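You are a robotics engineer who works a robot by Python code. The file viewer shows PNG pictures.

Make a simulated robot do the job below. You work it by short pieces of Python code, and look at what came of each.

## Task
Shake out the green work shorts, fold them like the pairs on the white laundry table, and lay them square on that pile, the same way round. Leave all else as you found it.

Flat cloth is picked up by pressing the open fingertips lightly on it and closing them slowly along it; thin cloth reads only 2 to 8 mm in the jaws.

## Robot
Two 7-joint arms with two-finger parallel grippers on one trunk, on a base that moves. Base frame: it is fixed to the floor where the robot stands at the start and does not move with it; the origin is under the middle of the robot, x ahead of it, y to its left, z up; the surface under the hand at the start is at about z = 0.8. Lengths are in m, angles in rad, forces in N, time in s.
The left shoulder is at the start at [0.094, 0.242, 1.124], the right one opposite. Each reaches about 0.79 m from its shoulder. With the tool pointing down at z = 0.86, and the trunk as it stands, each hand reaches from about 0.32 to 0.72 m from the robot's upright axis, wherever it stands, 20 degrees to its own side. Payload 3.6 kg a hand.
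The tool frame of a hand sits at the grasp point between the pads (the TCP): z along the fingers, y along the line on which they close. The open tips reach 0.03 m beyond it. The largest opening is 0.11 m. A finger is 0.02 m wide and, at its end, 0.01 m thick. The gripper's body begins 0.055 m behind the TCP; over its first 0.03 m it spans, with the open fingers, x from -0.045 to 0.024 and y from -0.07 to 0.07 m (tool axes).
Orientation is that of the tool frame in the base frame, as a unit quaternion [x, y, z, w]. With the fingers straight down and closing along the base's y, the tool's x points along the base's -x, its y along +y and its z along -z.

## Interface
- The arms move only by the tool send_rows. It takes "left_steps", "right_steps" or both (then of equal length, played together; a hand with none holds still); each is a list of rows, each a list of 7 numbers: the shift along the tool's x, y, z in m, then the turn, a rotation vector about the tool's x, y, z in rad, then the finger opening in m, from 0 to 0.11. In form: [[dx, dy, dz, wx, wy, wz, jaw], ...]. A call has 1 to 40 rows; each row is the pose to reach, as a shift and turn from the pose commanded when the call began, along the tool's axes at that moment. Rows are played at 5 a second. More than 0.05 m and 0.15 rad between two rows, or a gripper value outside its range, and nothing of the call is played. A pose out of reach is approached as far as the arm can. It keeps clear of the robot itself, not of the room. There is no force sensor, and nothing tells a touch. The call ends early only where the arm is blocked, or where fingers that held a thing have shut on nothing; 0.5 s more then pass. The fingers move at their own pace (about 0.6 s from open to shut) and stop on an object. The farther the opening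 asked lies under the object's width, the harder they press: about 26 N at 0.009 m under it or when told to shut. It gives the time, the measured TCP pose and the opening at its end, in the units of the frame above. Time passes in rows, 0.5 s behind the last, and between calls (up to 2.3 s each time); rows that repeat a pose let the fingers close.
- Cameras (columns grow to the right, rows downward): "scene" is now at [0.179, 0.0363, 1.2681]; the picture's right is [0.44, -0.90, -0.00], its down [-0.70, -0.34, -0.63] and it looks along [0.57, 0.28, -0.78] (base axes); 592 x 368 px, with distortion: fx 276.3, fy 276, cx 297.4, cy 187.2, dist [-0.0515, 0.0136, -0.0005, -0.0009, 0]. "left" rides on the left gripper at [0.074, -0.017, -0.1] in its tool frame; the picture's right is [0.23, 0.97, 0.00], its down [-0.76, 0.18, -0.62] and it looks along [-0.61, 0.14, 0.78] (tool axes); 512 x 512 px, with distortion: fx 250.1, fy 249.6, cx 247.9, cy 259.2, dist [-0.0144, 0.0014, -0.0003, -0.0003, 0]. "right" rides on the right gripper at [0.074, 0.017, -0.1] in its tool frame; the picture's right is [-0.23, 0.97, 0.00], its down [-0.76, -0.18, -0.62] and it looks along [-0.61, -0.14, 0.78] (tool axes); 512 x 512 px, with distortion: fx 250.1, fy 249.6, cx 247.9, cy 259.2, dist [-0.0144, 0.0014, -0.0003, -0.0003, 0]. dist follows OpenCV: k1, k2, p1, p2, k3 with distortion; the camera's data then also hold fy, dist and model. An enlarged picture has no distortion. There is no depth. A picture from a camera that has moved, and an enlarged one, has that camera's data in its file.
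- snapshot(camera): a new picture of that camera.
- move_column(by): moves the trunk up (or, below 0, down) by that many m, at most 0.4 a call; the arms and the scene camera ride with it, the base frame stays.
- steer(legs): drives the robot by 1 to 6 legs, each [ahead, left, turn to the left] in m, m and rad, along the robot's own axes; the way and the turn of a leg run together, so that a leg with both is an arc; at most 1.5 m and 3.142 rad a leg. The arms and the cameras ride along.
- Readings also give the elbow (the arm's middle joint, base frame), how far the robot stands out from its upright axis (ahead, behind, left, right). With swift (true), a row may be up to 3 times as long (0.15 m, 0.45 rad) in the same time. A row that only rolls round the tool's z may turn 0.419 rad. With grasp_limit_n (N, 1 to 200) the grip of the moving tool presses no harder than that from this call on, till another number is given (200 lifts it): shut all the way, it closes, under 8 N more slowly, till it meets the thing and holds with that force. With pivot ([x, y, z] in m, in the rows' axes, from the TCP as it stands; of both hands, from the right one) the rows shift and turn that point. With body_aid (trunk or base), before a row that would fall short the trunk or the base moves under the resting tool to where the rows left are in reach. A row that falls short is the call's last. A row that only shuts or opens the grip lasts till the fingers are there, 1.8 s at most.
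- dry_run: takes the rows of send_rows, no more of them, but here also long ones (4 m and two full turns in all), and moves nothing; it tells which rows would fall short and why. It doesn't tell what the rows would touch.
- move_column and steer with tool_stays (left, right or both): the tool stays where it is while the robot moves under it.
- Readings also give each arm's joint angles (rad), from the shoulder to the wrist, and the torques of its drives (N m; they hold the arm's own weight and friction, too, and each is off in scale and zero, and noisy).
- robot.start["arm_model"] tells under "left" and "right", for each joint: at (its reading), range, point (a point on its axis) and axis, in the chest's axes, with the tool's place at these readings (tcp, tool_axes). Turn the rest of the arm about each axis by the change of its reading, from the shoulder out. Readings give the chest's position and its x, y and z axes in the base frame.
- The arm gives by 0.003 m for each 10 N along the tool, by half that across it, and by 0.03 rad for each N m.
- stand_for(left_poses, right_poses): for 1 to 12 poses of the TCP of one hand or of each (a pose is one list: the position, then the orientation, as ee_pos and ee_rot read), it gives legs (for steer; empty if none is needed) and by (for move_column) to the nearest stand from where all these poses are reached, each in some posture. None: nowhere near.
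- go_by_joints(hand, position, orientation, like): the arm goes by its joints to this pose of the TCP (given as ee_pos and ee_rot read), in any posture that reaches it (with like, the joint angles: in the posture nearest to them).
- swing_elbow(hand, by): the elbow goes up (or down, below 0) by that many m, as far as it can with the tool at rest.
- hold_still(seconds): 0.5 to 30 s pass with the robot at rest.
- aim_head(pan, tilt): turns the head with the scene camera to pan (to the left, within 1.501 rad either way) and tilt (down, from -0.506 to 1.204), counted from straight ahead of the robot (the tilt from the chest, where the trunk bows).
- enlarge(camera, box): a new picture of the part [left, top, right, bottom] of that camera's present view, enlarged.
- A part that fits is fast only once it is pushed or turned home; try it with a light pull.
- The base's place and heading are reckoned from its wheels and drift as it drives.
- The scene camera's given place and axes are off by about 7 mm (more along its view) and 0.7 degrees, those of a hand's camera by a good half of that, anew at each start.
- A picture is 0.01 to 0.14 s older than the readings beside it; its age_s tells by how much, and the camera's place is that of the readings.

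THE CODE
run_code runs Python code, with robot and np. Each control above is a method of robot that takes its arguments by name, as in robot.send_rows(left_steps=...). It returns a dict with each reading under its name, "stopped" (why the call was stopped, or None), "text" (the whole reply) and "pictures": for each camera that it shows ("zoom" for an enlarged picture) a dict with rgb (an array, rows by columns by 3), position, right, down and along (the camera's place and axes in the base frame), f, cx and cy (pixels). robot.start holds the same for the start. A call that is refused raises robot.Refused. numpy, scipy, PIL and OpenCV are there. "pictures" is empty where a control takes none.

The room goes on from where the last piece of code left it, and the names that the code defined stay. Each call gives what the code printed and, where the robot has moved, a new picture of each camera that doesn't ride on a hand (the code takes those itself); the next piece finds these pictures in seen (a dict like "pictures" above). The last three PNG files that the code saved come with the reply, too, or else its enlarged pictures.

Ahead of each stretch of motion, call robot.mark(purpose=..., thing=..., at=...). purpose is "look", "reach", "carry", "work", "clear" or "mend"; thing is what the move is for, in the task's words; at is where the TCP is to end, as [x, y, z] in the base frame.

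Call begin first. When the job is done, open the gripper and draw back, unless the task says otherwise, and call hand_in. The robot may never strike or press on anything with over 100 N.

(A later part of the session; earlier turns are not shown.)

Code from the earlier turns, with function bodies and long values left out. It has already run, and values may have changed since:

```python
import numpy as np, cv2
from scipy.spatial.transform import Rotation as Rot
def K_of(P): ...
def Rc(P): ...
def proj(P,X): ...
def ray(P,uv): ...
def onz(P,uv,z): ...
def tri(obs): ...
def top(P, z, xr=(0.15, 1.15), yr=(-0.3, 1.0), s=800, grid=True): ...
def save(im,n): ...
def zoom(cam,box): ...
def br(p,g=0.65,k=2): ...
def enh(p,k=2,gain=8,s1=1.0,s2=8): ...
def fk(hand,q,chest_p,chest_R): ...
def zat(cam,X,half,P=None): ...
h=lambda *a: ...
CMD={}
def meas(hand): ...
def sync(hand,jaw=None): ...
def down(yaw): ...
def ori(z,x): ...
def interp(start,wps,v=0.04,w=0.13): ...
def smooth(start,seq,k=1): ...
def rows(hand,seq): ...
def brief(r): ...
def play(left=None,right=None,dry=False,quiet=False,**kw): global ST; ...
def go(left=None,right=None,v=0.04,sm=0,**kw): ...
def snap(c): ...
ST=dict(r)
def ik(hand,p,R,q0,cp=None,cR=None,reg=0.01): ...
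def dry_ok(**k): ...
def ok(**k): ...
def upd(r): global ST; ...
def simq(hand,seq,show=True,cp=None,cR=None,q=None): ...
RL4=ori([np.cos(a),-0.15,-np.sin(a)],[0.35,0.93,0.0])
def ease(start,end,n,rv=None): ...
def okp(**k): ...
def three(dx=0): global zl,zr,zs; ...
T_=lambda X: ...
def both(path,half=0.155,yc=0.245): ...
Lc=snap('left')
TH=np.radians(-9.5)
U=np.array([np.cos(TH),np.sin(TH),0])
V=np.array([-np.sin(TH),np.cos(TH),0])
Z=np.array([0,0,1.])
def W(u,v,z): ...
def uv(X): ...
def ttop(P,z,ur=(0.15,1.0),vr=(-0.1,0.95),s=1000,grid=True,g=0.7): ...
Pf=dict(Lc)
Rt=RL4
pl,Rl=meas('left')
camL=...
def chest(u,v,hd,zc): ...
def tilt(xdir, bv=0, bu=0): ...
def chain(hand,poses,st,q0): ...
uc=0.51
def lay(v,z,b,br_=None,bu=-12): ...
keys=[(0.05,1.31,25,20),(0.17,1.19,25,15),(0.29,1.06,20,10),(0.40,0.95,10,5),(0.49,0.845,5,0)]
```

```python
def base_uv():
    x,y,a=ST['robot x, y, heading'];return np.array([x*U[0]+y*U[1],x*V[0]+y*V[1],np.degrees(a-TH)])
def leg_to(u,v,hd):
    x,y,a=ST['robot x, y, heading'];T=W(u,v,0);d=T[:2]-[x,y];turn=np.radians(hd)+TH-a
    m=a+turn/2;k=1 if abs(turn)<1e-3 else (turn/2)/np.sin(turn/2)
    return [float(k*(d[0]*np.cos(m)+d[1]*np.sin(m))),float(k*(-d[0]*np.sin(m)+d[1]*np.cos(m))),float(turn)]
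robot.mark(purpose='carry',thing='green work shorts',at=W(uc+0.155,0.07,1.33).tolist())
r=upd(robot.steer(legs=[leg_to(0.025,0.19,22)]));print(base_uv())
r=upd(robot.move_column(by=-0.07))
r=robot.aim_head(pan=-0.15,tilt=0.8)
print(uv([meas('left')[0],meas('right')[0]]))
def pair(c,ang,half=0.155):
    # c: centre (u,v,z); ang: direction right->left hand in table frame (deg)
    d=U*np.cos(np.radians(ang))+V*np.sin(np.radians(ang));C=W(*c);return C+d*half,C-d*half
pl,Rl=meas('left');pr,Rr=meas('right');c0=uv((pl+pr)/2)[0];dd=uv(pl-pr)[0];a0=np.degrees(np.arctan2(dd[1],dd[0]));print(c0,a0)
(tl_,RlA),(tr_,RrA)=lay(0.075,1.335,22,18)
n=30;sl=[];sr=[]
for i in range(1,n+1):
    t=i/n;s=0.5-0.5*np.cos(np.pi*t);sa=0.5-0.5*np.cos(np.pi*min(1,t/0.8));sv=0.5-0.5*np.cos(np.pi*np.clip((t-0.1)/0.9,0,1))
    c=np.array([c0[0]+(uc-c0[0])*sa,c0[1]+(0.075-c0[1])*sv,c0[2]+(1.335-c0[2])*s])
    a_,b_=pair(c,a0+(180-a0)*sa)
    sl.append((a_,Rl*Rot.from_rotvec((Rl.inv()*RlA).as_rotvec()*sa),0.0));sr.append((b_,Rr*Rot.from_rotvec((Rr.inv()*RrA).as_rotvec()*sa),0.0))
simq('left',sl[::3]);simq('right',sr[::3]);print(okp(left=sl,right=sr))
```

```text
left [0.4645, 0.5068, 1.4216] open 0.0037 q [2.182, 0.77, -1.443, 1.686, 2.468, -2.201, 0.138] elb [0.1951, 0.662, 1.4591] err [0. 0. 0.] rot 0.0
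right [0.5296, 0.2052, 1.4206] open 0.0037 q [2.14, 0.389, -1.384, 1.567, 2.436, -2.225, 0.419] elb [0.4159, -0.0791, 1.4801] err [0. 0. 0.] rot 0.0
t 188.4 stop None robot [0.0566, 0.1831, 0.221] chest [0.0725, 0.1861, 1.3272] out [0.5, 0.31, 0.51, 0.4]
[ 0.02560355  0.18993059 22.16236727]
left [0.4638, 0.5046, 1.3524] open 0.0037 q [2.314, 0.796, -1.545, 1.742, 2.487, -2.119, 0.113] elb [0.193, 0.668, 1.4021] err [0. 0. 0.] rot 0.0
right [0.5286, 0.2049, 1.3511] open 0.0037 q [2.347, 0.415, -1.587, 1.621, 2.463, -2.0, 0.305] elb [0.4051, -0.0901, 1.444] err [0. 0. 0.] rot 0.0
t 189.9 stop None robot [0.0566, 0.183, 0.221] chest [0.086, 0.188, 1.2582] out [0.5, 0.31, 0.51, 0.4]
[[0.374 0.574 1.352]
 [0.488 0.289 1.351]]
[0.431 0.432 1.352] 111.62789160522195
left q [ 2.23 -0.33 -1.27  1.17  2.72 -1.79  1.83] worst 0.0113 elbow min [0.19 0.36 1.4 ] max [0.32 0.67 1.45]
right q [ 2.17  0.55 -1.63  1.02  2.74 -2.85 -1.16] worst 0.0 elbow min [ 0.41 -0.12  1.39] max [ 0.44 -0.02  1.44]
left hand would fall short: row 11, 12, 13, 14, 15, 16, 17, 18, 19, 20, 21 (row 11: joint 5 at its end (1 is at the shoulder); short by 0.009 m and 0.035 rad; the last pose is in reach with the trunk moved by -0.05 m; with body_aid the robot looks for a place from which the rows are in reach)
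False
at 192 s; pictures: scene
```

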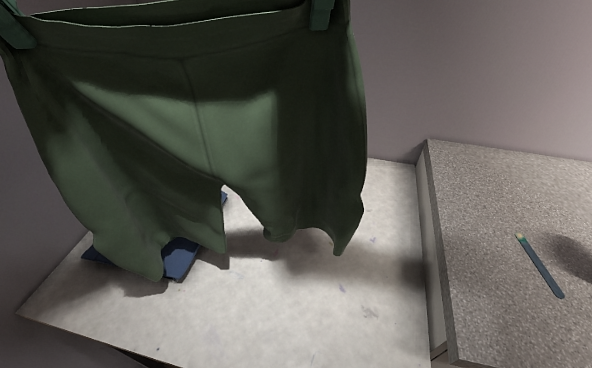

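```python
def tl_of(R):
    z=R.apply([0,0,1]);return np.degrees(np.arctan((z@V)/z[2])),np.degrees(np.arctan((z@U)/z[2]))
bl0=tl_of(Rl);br0=tl_of(Rr);print(bl0,br0)
def swingpath(n=30,vend=0.075,zend=1.33):
    sl=[];sr=[]
    for i in range(1,n+1):
        t=i/n;s=0.5-0.5*np.cos(np.pi*t);sa=0.5-0.5*np.cos(np.pi*min(1,t/0.8));sv=0.5-0.5*np.cos(np.pi*np.clip((t-0.1)/0.9,0,1));sb=0.5-0.5*np.cos(np.pi*min(1,t/0.5))
        c=np.array([c0[0]+(uc-c0[0])*sa,c0[1]+(vend-c0[1])*sv,c0[2]+(zend-c0[2])*sb])
        ang=a0+(180-a0)*sa;a_,b_=pair(c,ang);d=U*np.cos(np.radians(ang))+V*np.sin(np.radians(ang))
        sl.append((a_,tilt(d,bl0[0]+(28-bl0[0])*sb,bl0[1]+(-12-bl0[1])*sv**2),0.0));sr.append((b_,tilt(-d,br0[0]+(12-br0[0])*sv,br0[1]+(-15-br0[1])*sv),0.0))
    return sl,sr
sl,sr=swingpath()
print(max((a[1].inv()*b[1]).magnitude() for a,b in zip([CMD['left']]+sl,sl)))
simq('left',sl[::3]);simq('right',sr[::3])
if okp(left=sl,right=sr):
    r=play(left=sl,right=sr)
    save(br(snap('scene')),'a.png');save(np.hstack([br(snap('left'),0.55,1.5),br(snap('right'),0.55,1.5)]),'b.png')
```

```text
(np.float64(-9.34923965613863), np.float64(-23.576234693504688)) (np.float64(-10.667558488375152), np.float64(-23.448179834156083))
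0.12389854321479517
left q [ 2.52 -0.17 -1.59  1.44  2.75 -1.18  1.57] worst 0.0 elbow min [0.18 0.39 1.39] max [0.26 0.68 1.49]
right q [ 2.12  0.63 -1.51  1.14  2.57 -2.7  -1.22] worst 0.0 elbow min [ 0.4  -0.15  1.37] max [ 0.44 -0.08  1.44]
every row is in reach
left [0.3629, 0.0167, 1.3287] open 0.0037 q [2.402, -0.19, -1.464, 1.428, 2.597, -1.299, 1.716] elb [0.2869, 0.3911, 1.4609] err [ 0.0004  0.0013 -0.0013] rot 0.005
right [0.6683, -0.0375, 1.3289] open 0.0037 q [2.239, 0.648, -1.726, 1.159, 2.539, -2.484, -1.395] elb [0.415, -0.1549, 1.3981] err [ 0.     -0.0017 -0.0011] rot 0.003
t 201.7 stop None robot [0.0566, 0.183, 0.221] chest [0.0868, 0.188, 1.258] out [0.62, 0.31, 0.3, 0.48]
at 203 s; pictures: scene, a.png, b.png
```

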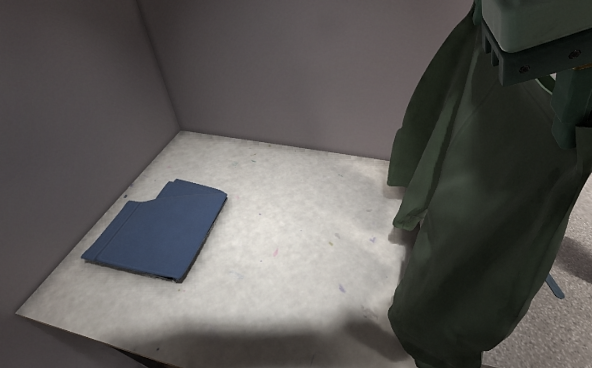

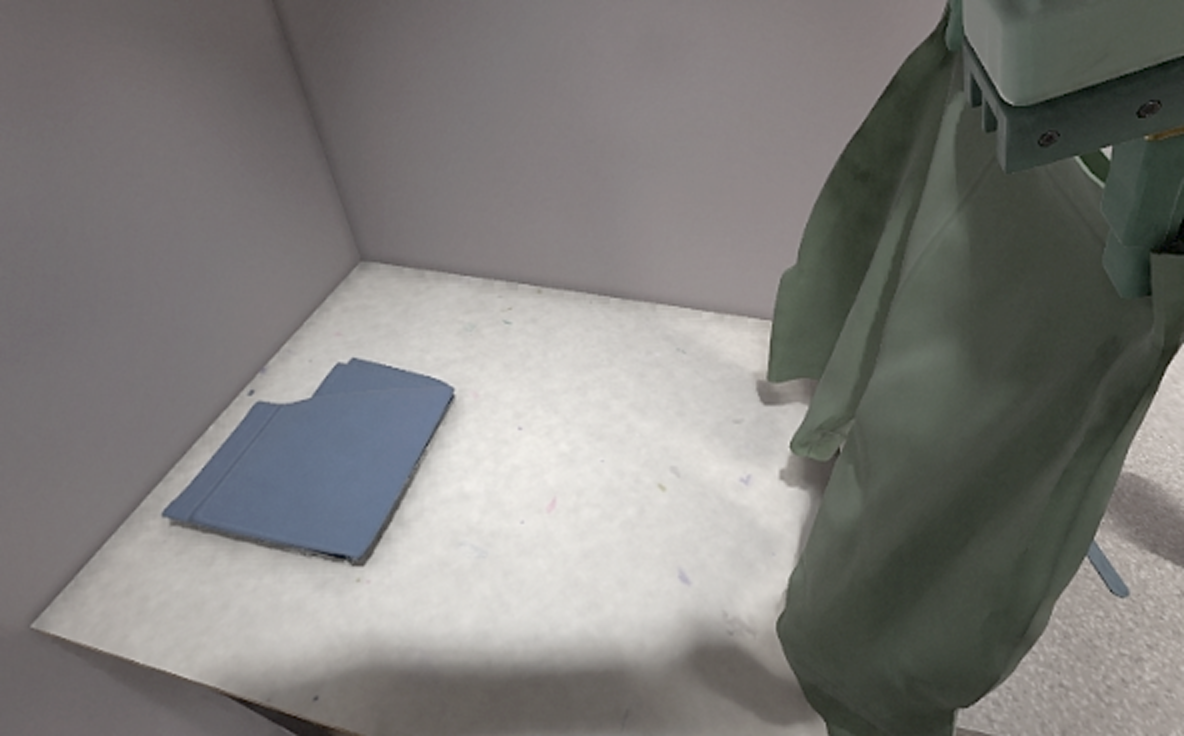

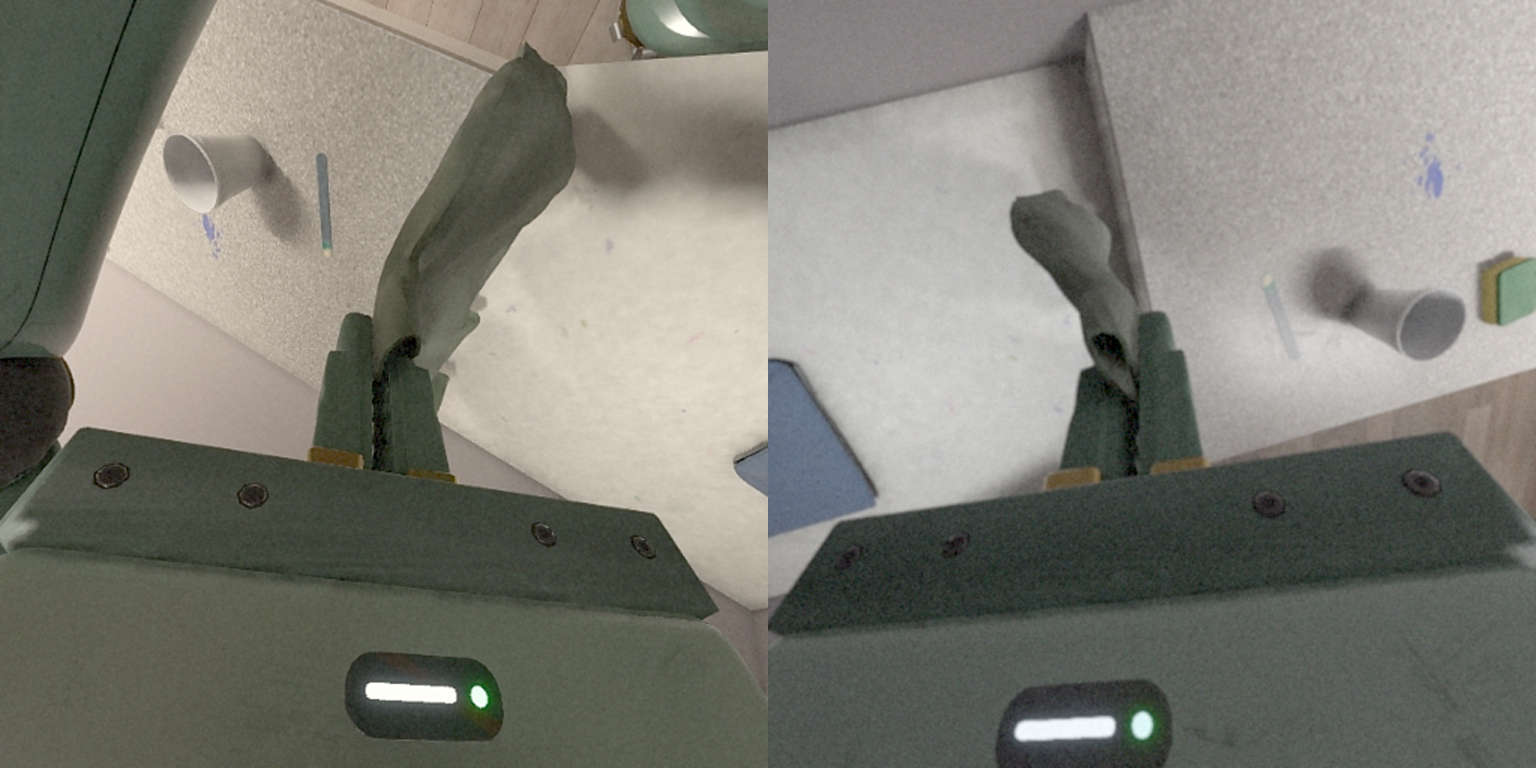

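```python
S=snap('scene');Lc=snap('left');Rc_=snap('right')
zs=zoom('scene',[340,110,480,250]);save(br(zs,0.5),'a.png');zl=zoom('left',[220,0,440,220]);save(br(zl,0.5),'b.png');zr=zoom('right',[130,100,300,270]);save(br(zr,0.5),'c.png')
```

```text
at 204 s; pictures: a.png, b.png, c.png
```

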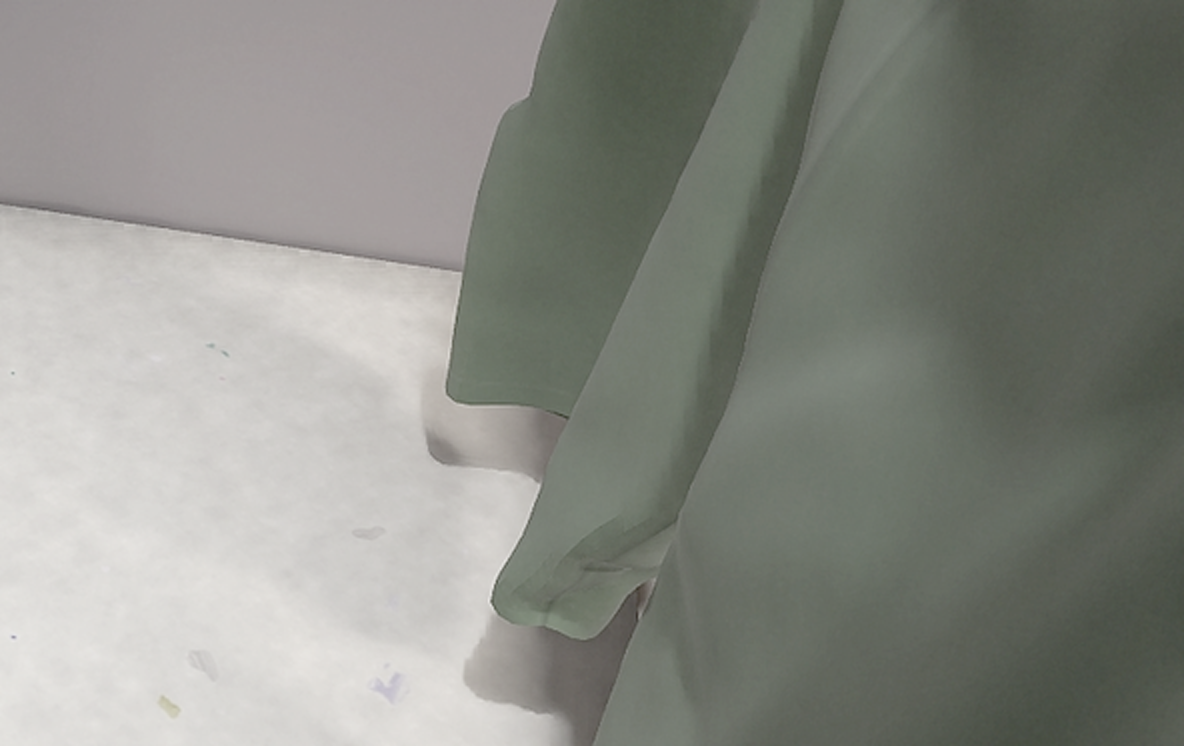

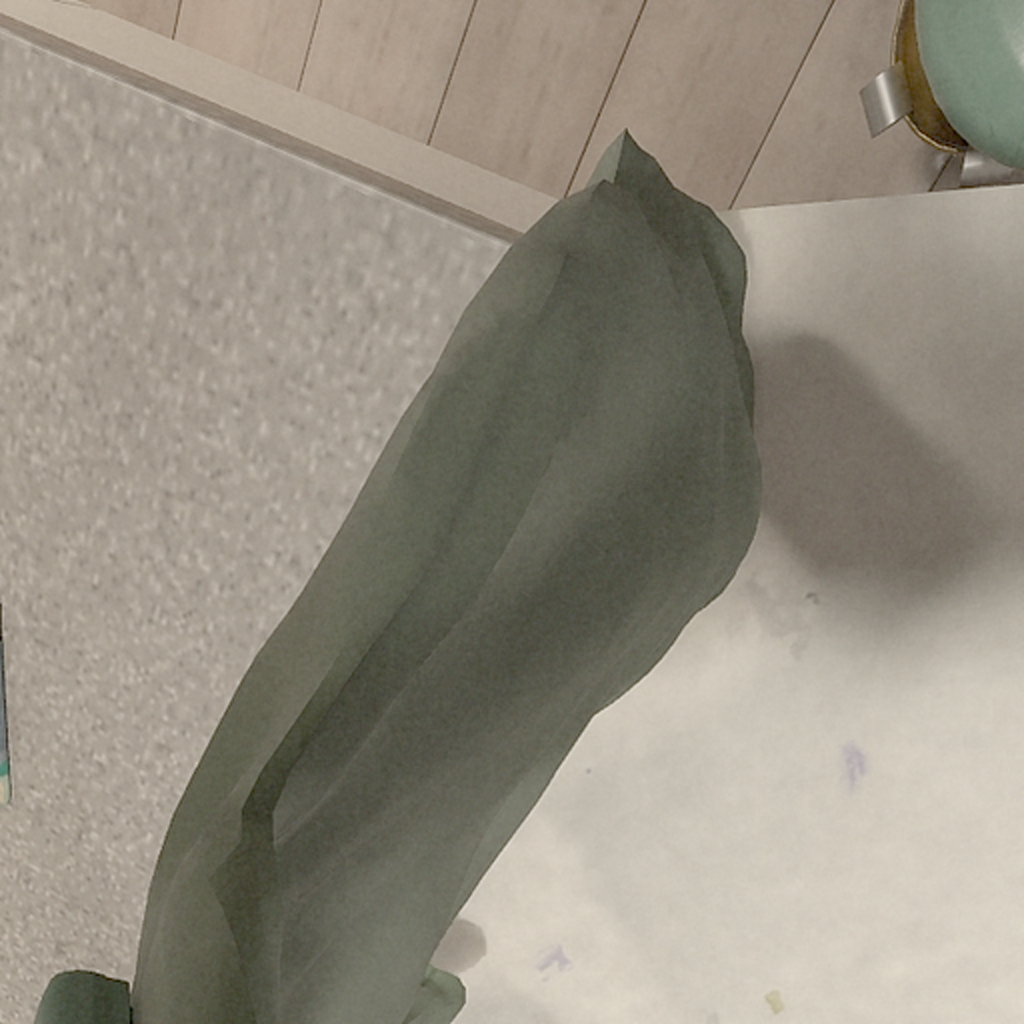

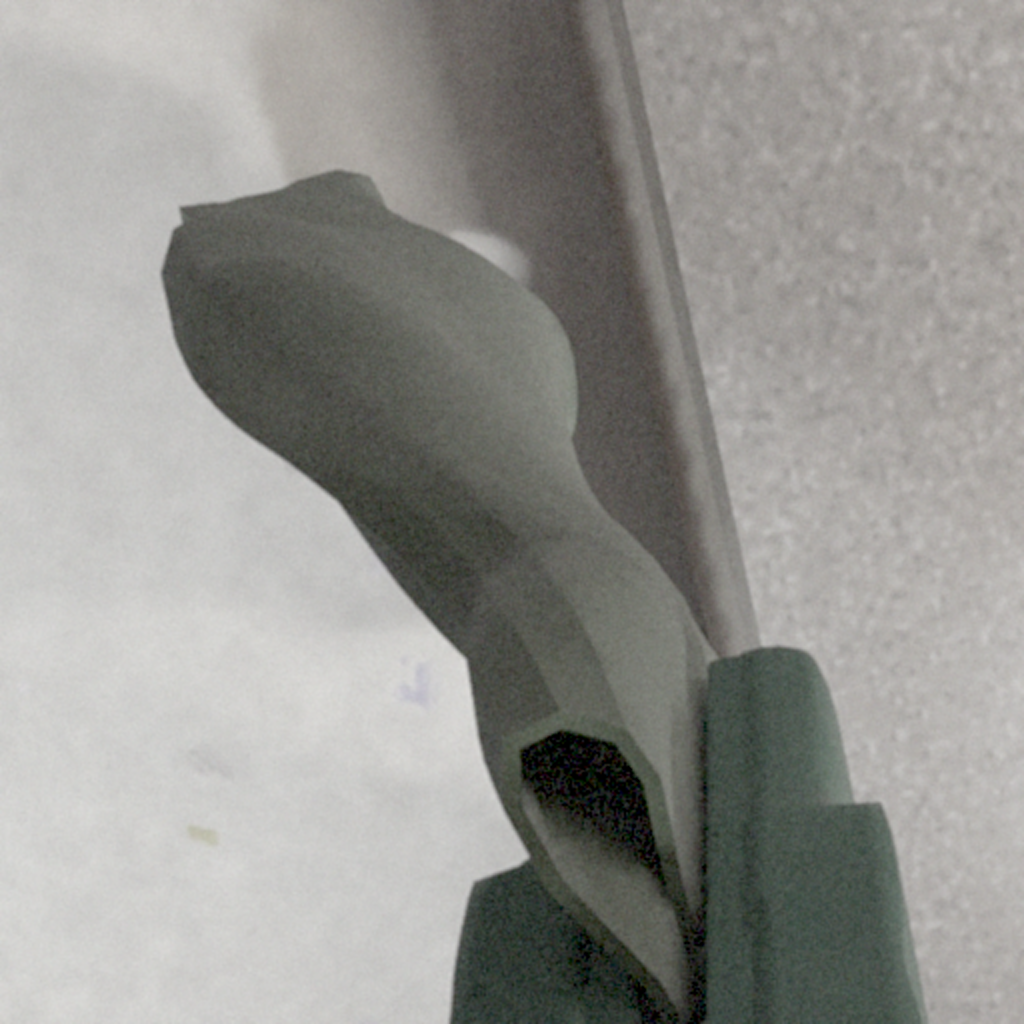

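```python
xd=U*np.cos(np.radians(-20))+V*np.sin(np.radians(-20))
RrB=tilt(xd,-22,-10)
sr=ease(CMD['right'],(W(uc+0.155,0.06,1.33),RrB,None),8)
robot.mark(purpose='work',thing='green work shorts',at=sr[-1][0].tolist())
if okp(right=sr):
    r=play(right=sr)
    save(br(snap('scene')),'a.png');save(br(snap('right'),0.55),'b.png')
```

```text
every row is in reach
left [0.363, 0.0165, 1.3288] open 0.0037 q [2.402, -0.19, -1.464, 1.428, 2.597, -1.299, 1.716] elb [0.2869, 0.3911, 1.4609] err [ 0.0005  0.0011 -0.0012] rot 0.005
right [0.6655, -0.053, 1.3293] open 0.0037 q [2.154, 0.897, -1.529, 1.18, 2.599, -2.101, -1.295] elb [0.395, -0.2209, 1.3599] err [-0.0003 -0.0024 -0.0007] rot 0.006
t 206.4 stop None robot [0.0566, 0.183, 0.221] chest [0.0869, 0.1878, 1.2578] out [0.58, 0.31, 0.3, 0.53]
at 207 s; pictures: scene, a.png, b.png
```

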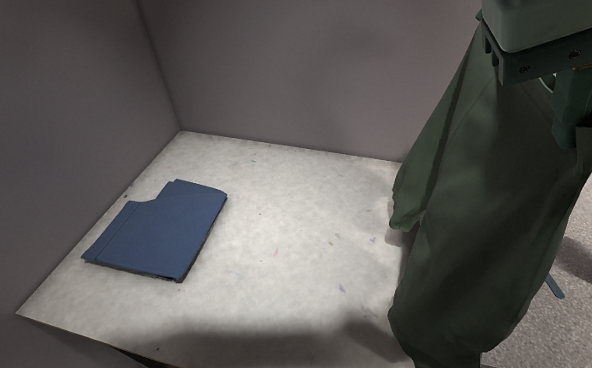

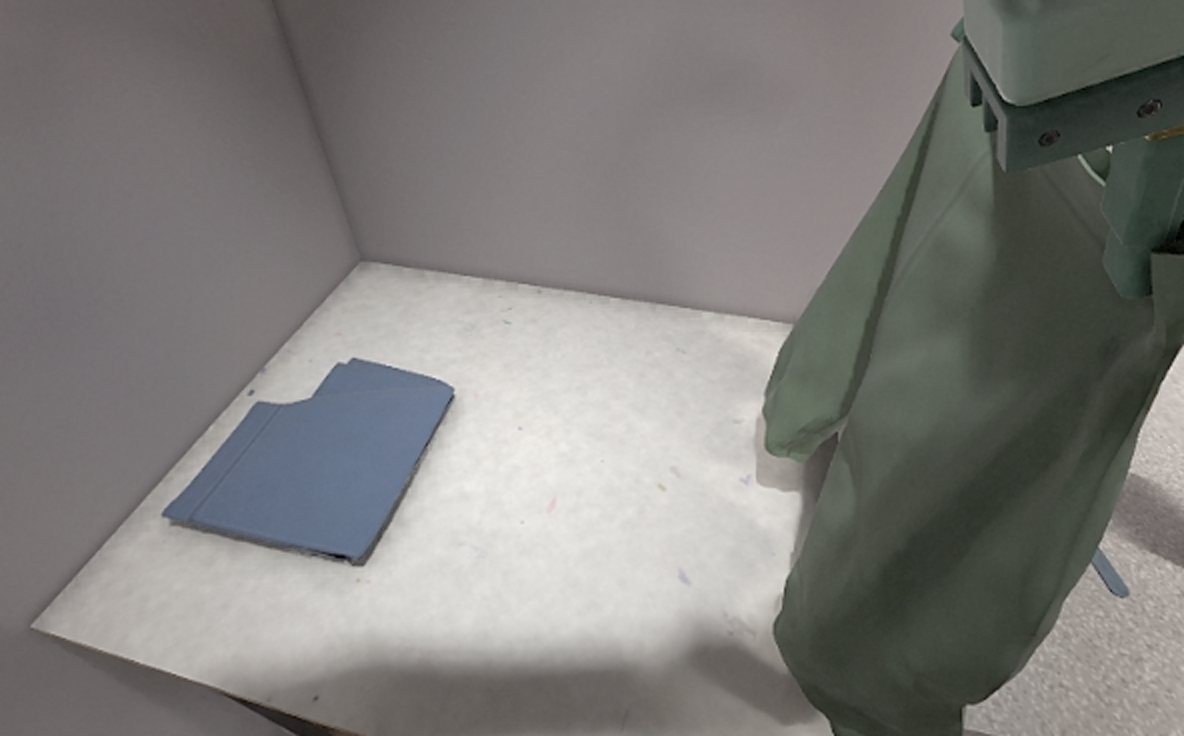

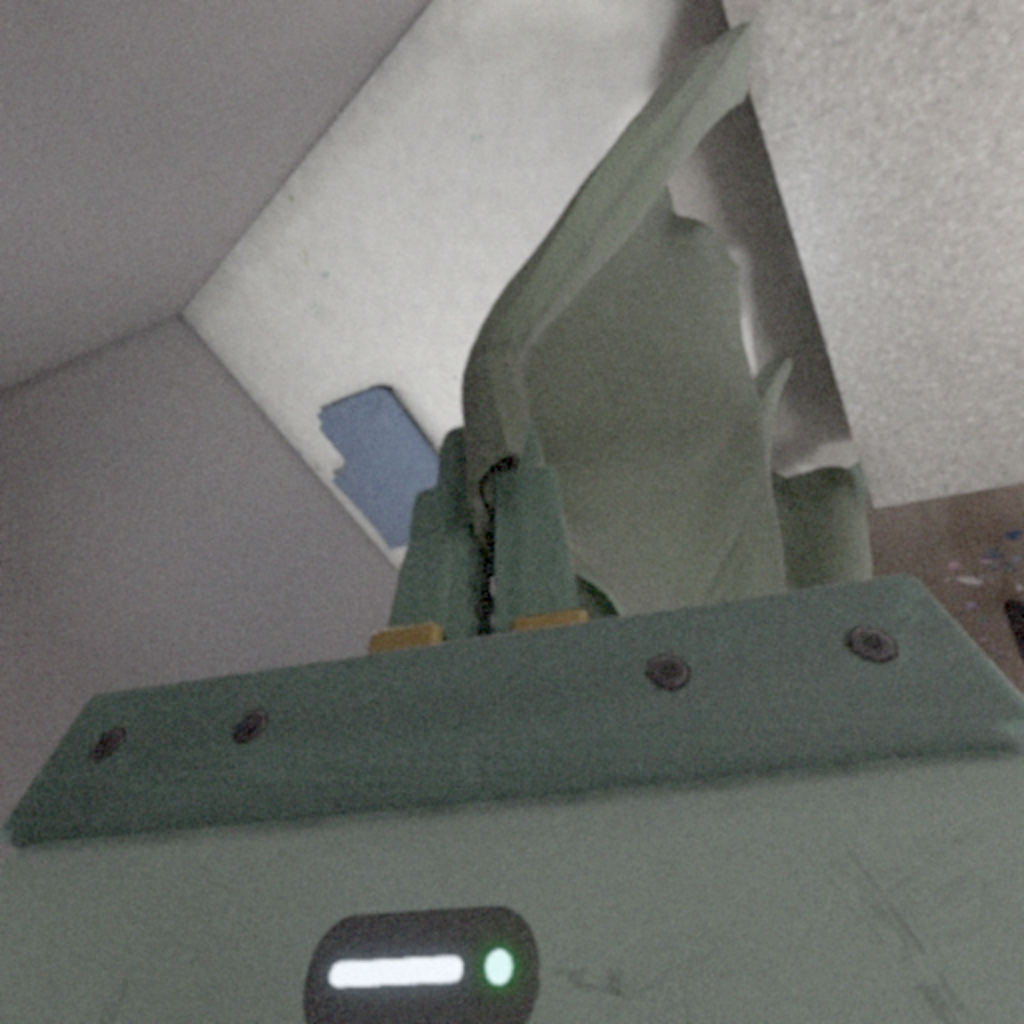

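```python
def xdir(a): return U*np.cos(np.radians(a))+V*np.sin(np.radians(a))
wl=[(W(uc-0.155,0.07,1.305),None,None,2),(W(uc-0.155,0.335,1.045),tilt(-U,8,-5),None,16)]
wr=[(W(uc+0.155,0.05,1.305),None,None,2),(W(uc+0.155,0.325,1.045),tilt(xdir(-5),-15,-10),None,16)]
robot.mark(purpose='work',thing='lay the green work shorts flat',at=W(uc-0.155,0.49,0.845).tolist())
if ok(left=wl,right=wr):
    r=go(left=wl,right=wr,sm=1)
    save(br(snap('scene')),'a.png');save(np.hstack([br(snap('left'),0.55,1.5),br(snap('right'),0.55,1.5)]),'b.png')
```

```text
every row is in reach
left [0.4063, 0.2749, 1.0436] open 0.0037 q [2.018, 0.297, -2.019, 2.046, 1.991, -1.131, 1.585] elb [0.3219, 0.5569, 1.3509] err [ 0.0009  0.0031 -0.0014] rot 0.01
right [0.7092, 0.211, 1.044] open 0.0037 q [1.611, 0.311, -1.581, 1.004, 1.929, -1.44, -1.531] elb [0.471, -0.0422, 1.241] err [-0.0003  0.0002 -0.001 ] rot 0.005
t 211.3 stop None robot [0.0566, 0.183, 0.221] chest [0.0868, 0.1885, 1.2583] out [0.7, 0.31, 0.38, 0.38]
at 212 s; pictures: scene, a.png, b.png
```

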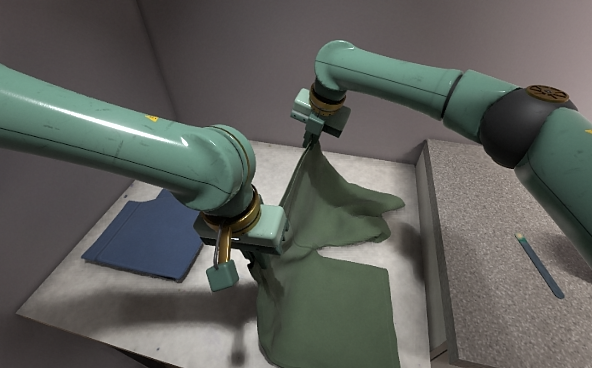

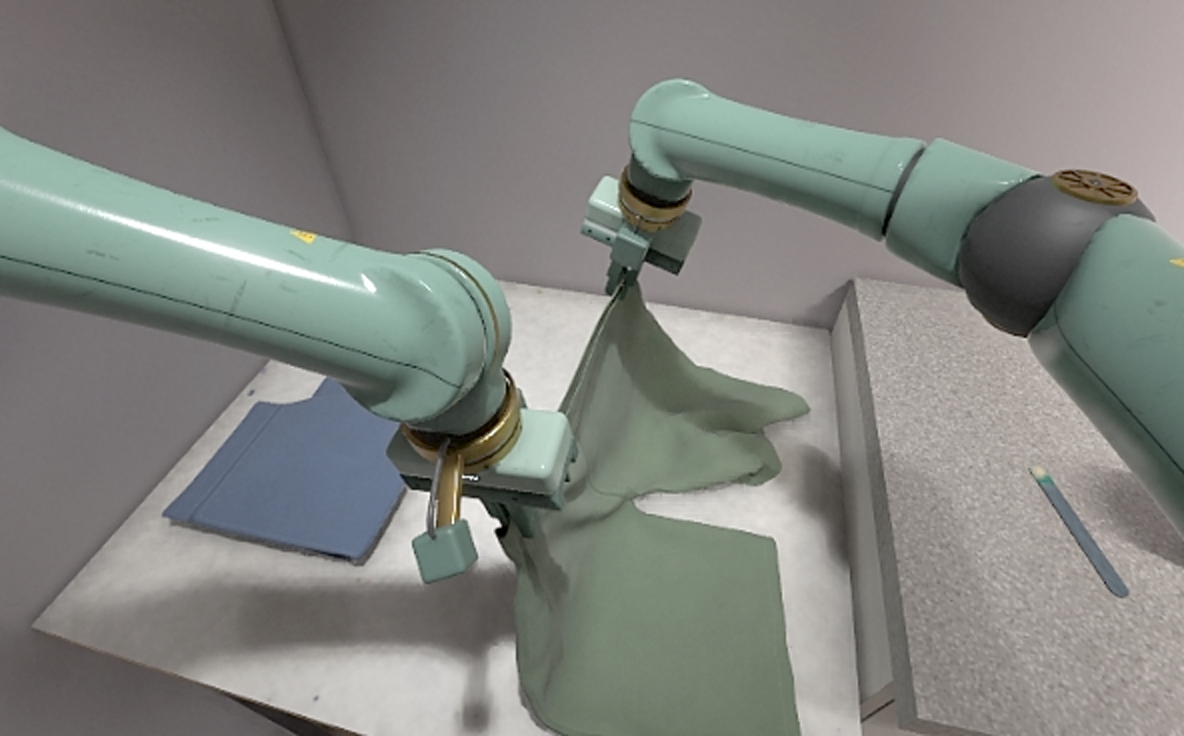

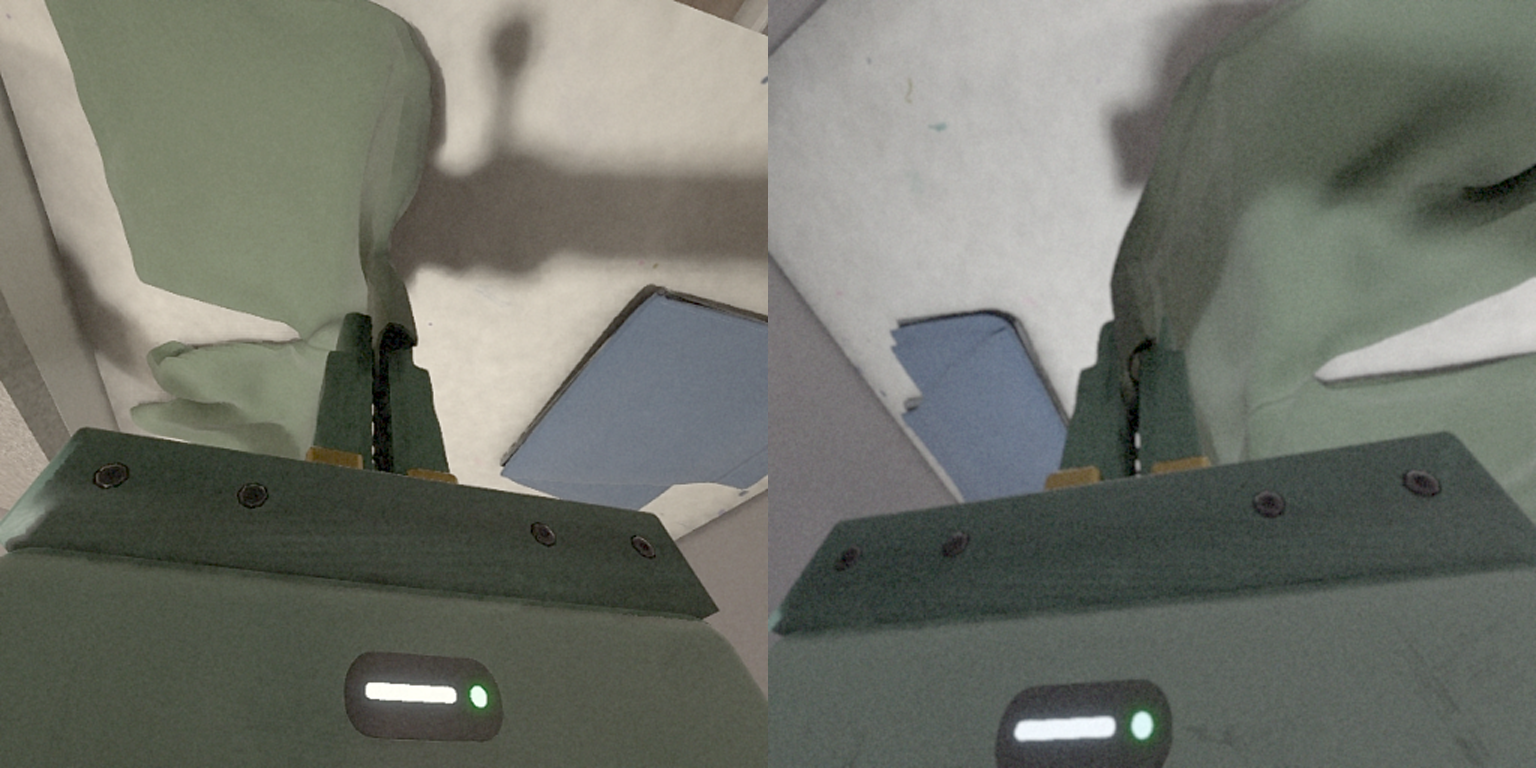

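```python
S=snap('scene');save(ttop(S,0.805,(0.15,0.95),(-0.05,0.7),1200),'c.png')
r=upd(robot.steer(legs=[leg_to(0.03,0.275,22)]));print(base_uv())
r=upd(robot.move_column(by=-0.12))
print(uv([meas('left')[0],meas('right')[0]]))
S=snap('scene');save(br(S),'a.png');save(ttop(S,0.805,(0.15,0.95),(-0.05,0.7),1200),'b.png')
```

```text
left [0.4251, 0.3576, 1.0435] open 0.0037 q [2.018, 0.295, -2.019, 2.046, 1.991, -1.131, 1.587] elb [0.341, 0.6401, 1.3519] err [0. 0. 0.] rot 0.0
right [0.7278, 0.293, 1.0438] open 0.0037 q [1.609, 0.314, -1.583, 1.009, 1.927, -1.436, -1.529] elb [0.49, 0.0399, 1.2399] err [0. 0. 0.] rot 0.0
t 213.5 stop None robot [0.0733, 0.2644, 0.22] chest [0.1055, 0.2715, 1.2584] out [0.7, 0.3, 0.38, 0.38]
[ 0.02865615  0.2728719  22.10507149]
left [0.4249, 0.3574, 0.9252] open 0.0037 q [2.152, 0.288, -2.012, 2.175, 1.923, -1.114, 1.737] elb [0.3749, 0.6449, 1.239] err [0. 0. 0.] rot 0.0
right [0.7269, 0.2945, 0.9245] open 0.0037 q [1.48, 0.382, -1.169, 1.272, 1.71, -1.751, -1.306] elb [0.516, 0.022, 1.061] err [0. 0. 0.] rot 0.0
t 215.7 stop None robot [0.0732, 0.2642, 0.22] chest [0.141, 0.2798, 1.1386] out [0.7, 0.3, 0.38, 0.41]
[[0.36  0.423 0.925]
 [0.668 0.41  0.924]]
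at 216 s; pictures: scene, c.png, a.png, b.png
```

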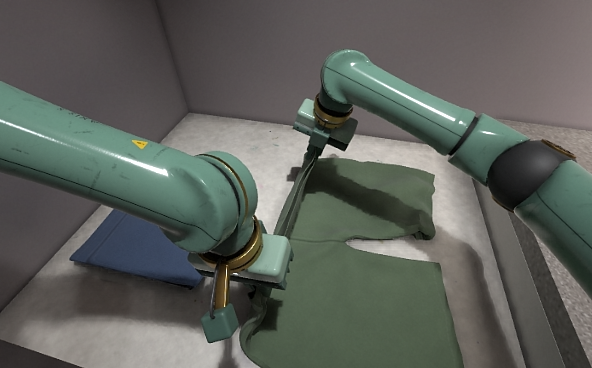

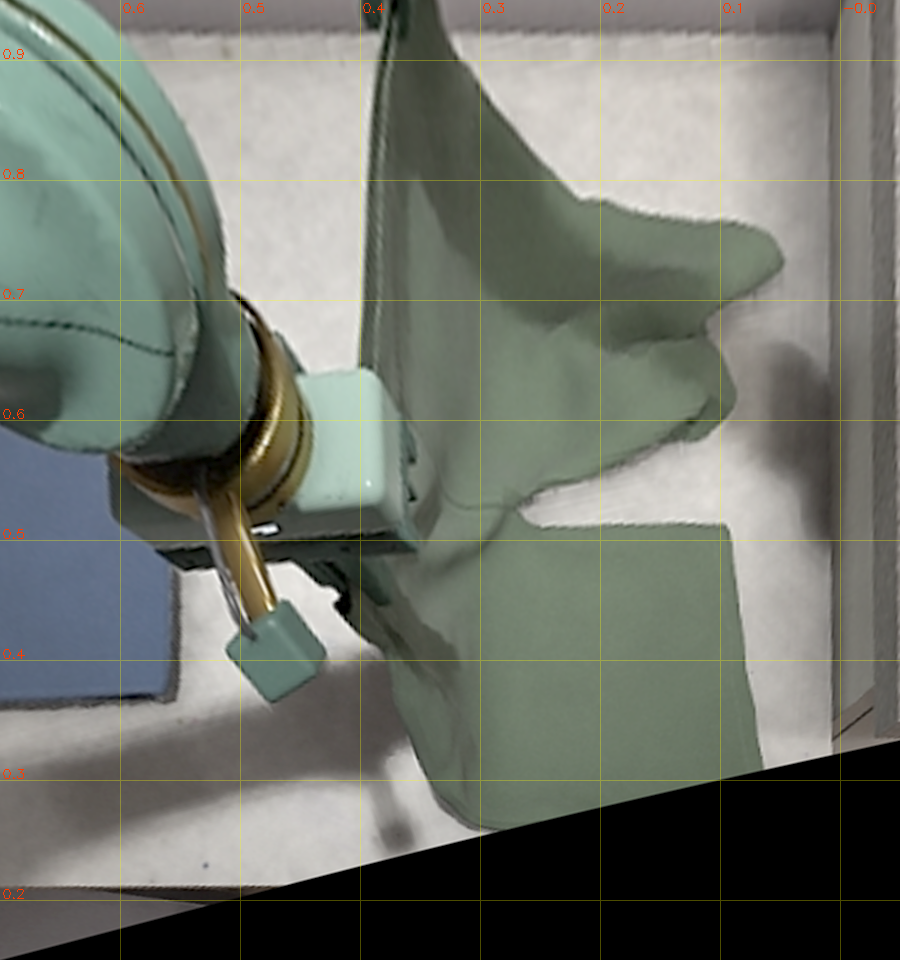

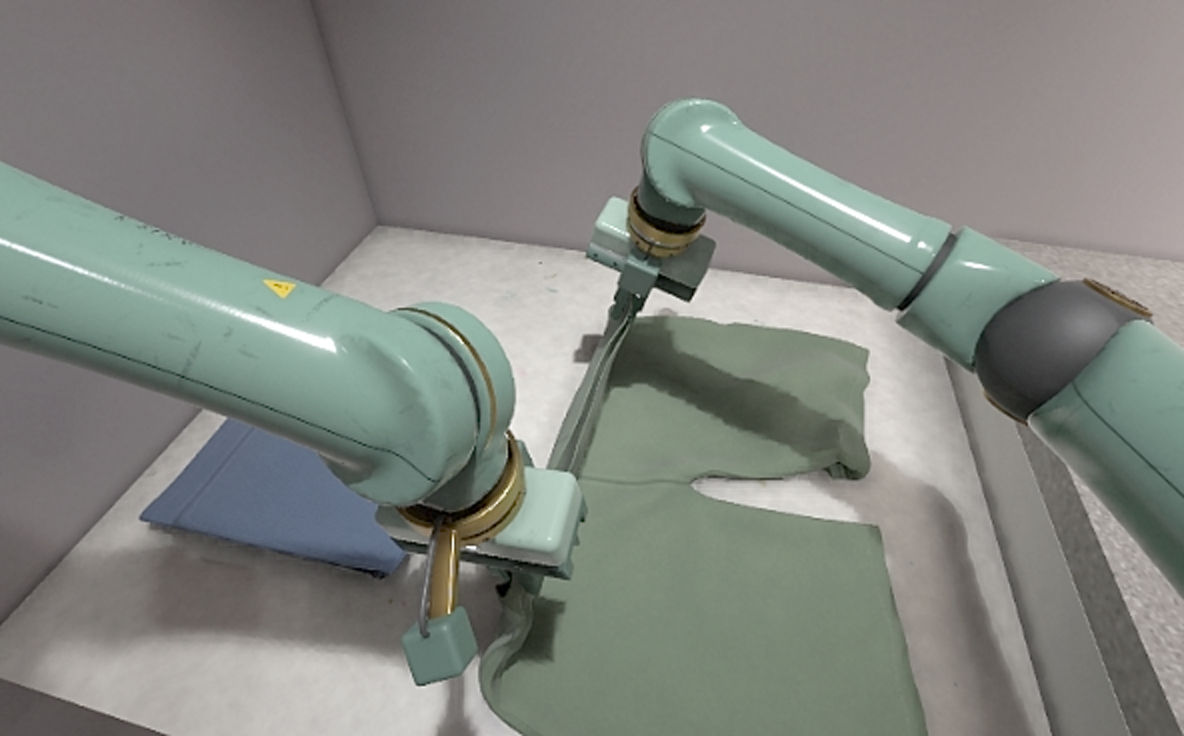

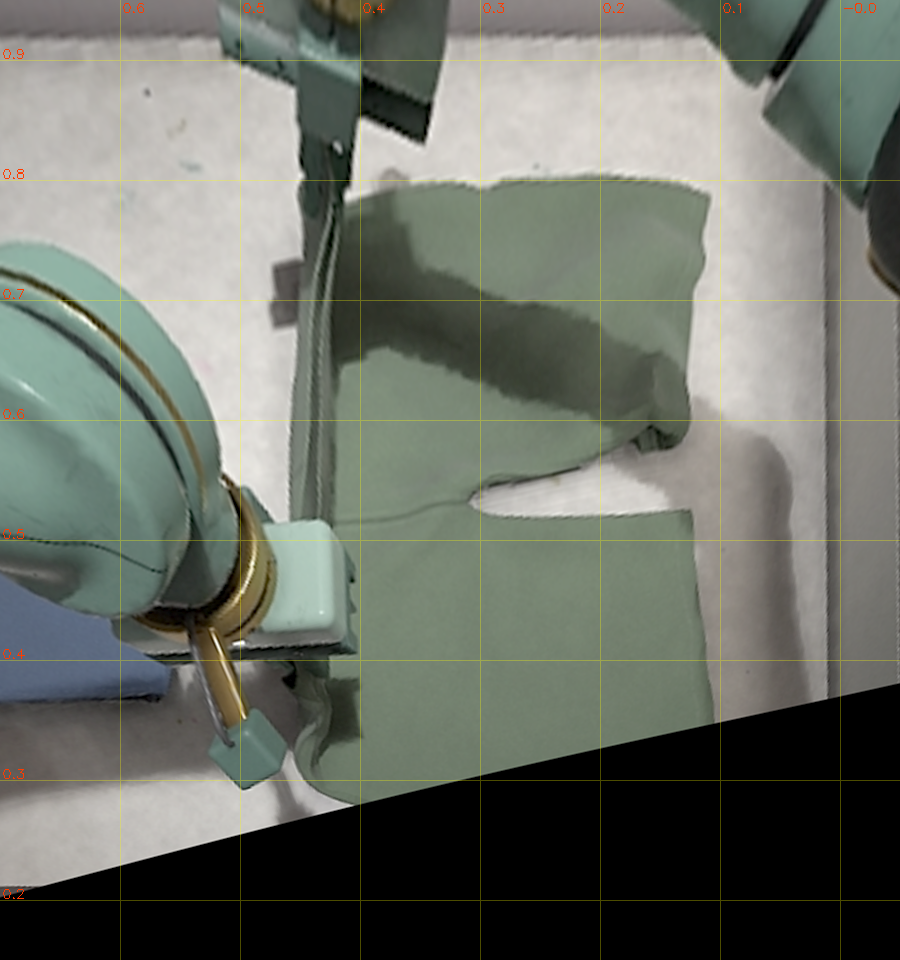

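```python
zs=zat('scene',W(0.60,0.16,0.81),40);save(br(zs,0.5),'a.png')
save(br(snap('left'),0.55),'b.png');save(br(snap('right'),0.55),'c.png')
```

```text
at 216 s; pictures: a.png, b.png, c.png
```

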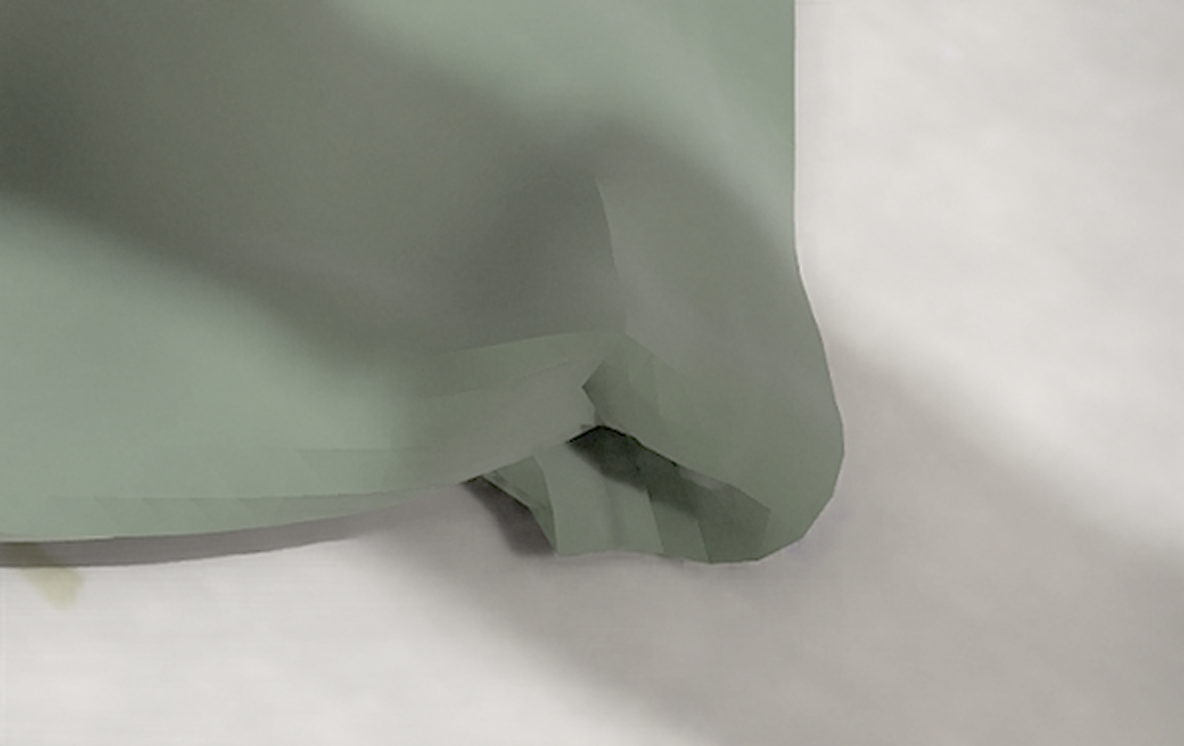

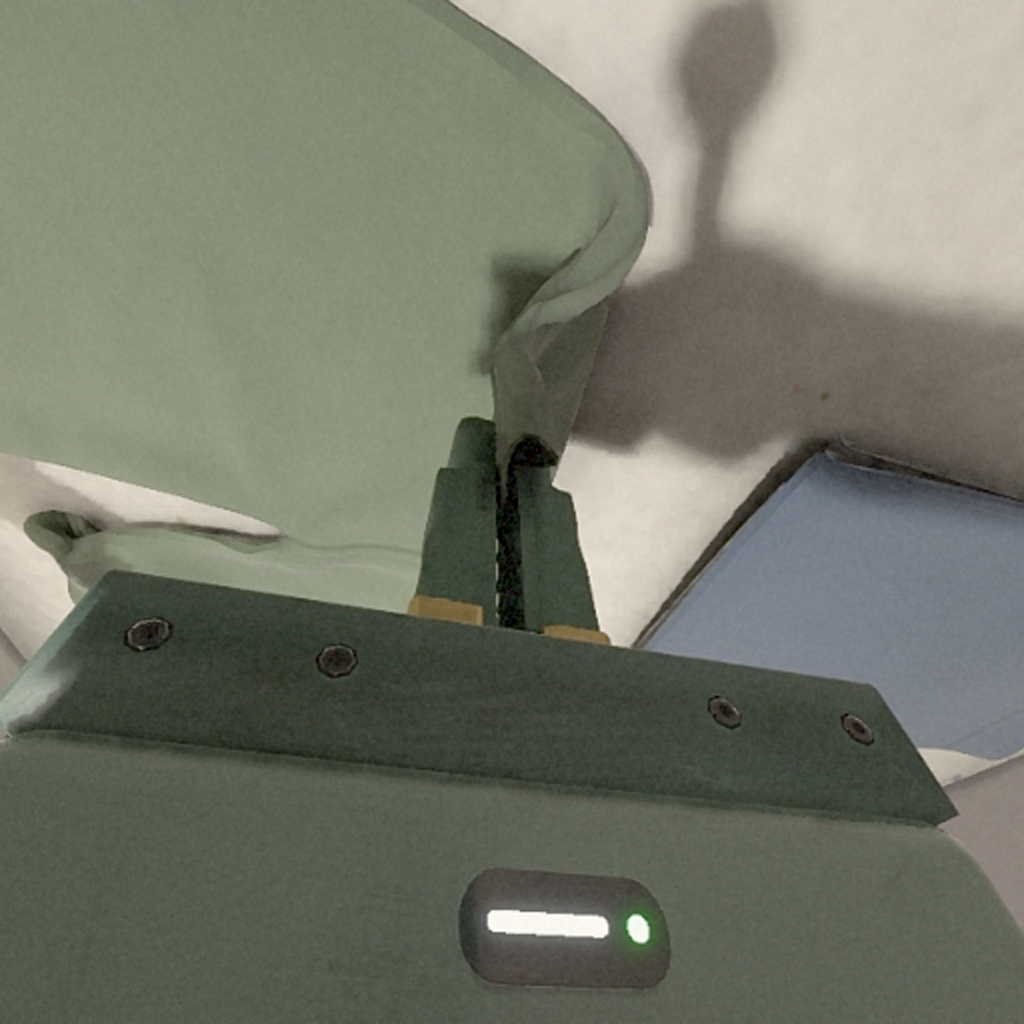

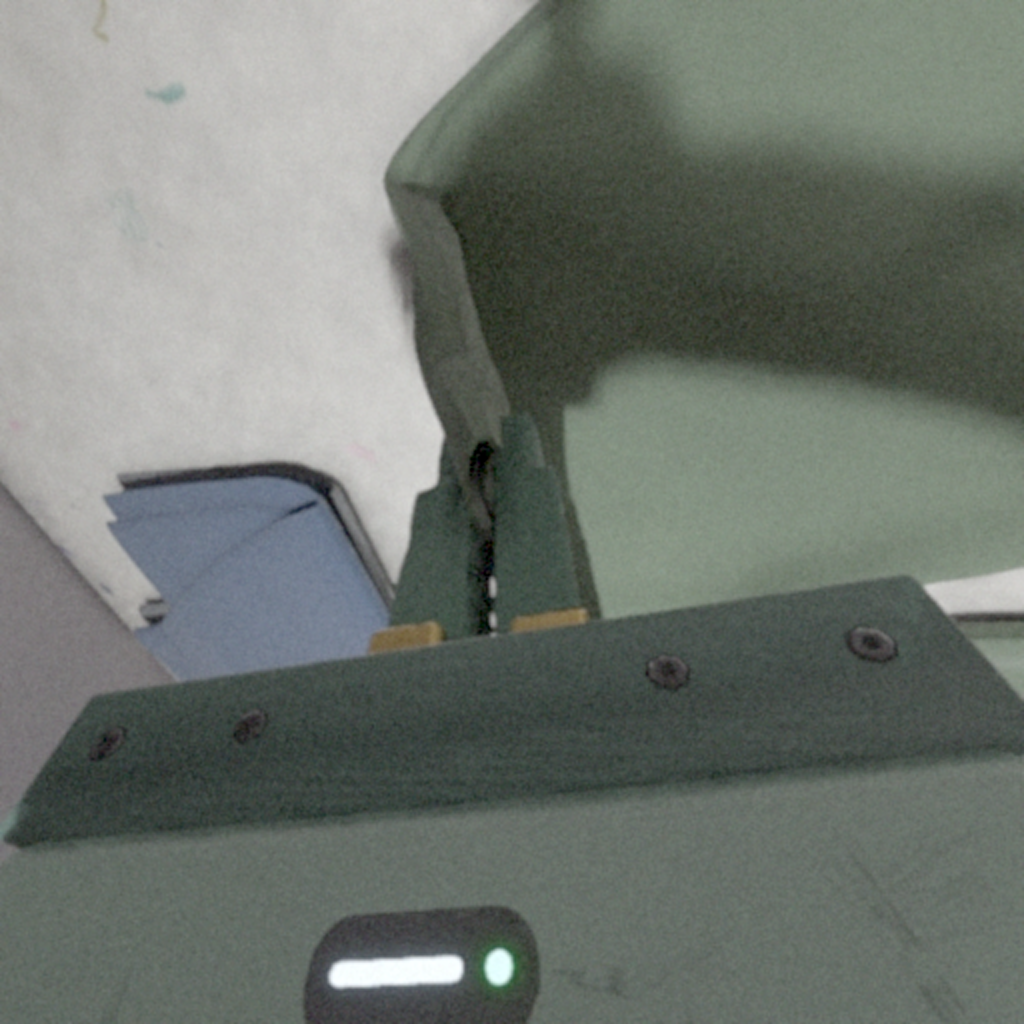

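```python
wl=[(W(0.36,0.49,0.895),tilt(-U,12,0),None,4),(W(0.36,0.545,0.865),tilt(-U,15,0),None,4)]
wr=[(W(0.668,0.47,0.895),tilt(U,-14,-10),None,4),(W(0.668,0.518,0.862),tilt(U,-14,-12),None,4)]
robot.mark(purpose='work',thing='lay the green work shorts flat',at=wl[-1][0].tolist())
if ok(left=wl,right=wr):
    r=go(left=wl,right=wr,sm=1)
    S=snap('scene');save(br(S),'a.png');save(ttop(S,0.805,(0.15,0.95),(-0.05,0.7),1200),'b.png');save(np.hstack([br(snap('left'),0.55,1.5),br(snap('right'),0.55,1.5)]),'c.png')
```

```text
every row is in reach
left [0.4468, 0.478, 0.8655] open 0.0037 q [1.948, 0.698, -2.084, 2.07, 1.986, -1.11, 1.178] elb [0.3149, 0.7521, 1.1668] err [ 0.0018 -0.0001  0.0005] rot 0.004
right [0.7435, 0.4006, 0.8601] open 0.0037 q [1.477, -0.049, -1.208, 0.672, 1.475, -1.497, -1.621] elb [0.4971, 0.1551, 1.0561] err [-0.0008 -0.     -0.0019] rot 0.007
t 218.1 stop None robot [0.0733, 0.2642, 0.22] chest [0.1421, 0.2798, 1.1385] out [0.74, 0.3, 0.5, 0.3]
at 218 s; pictures: scene, a.png, b.png, c.png
```

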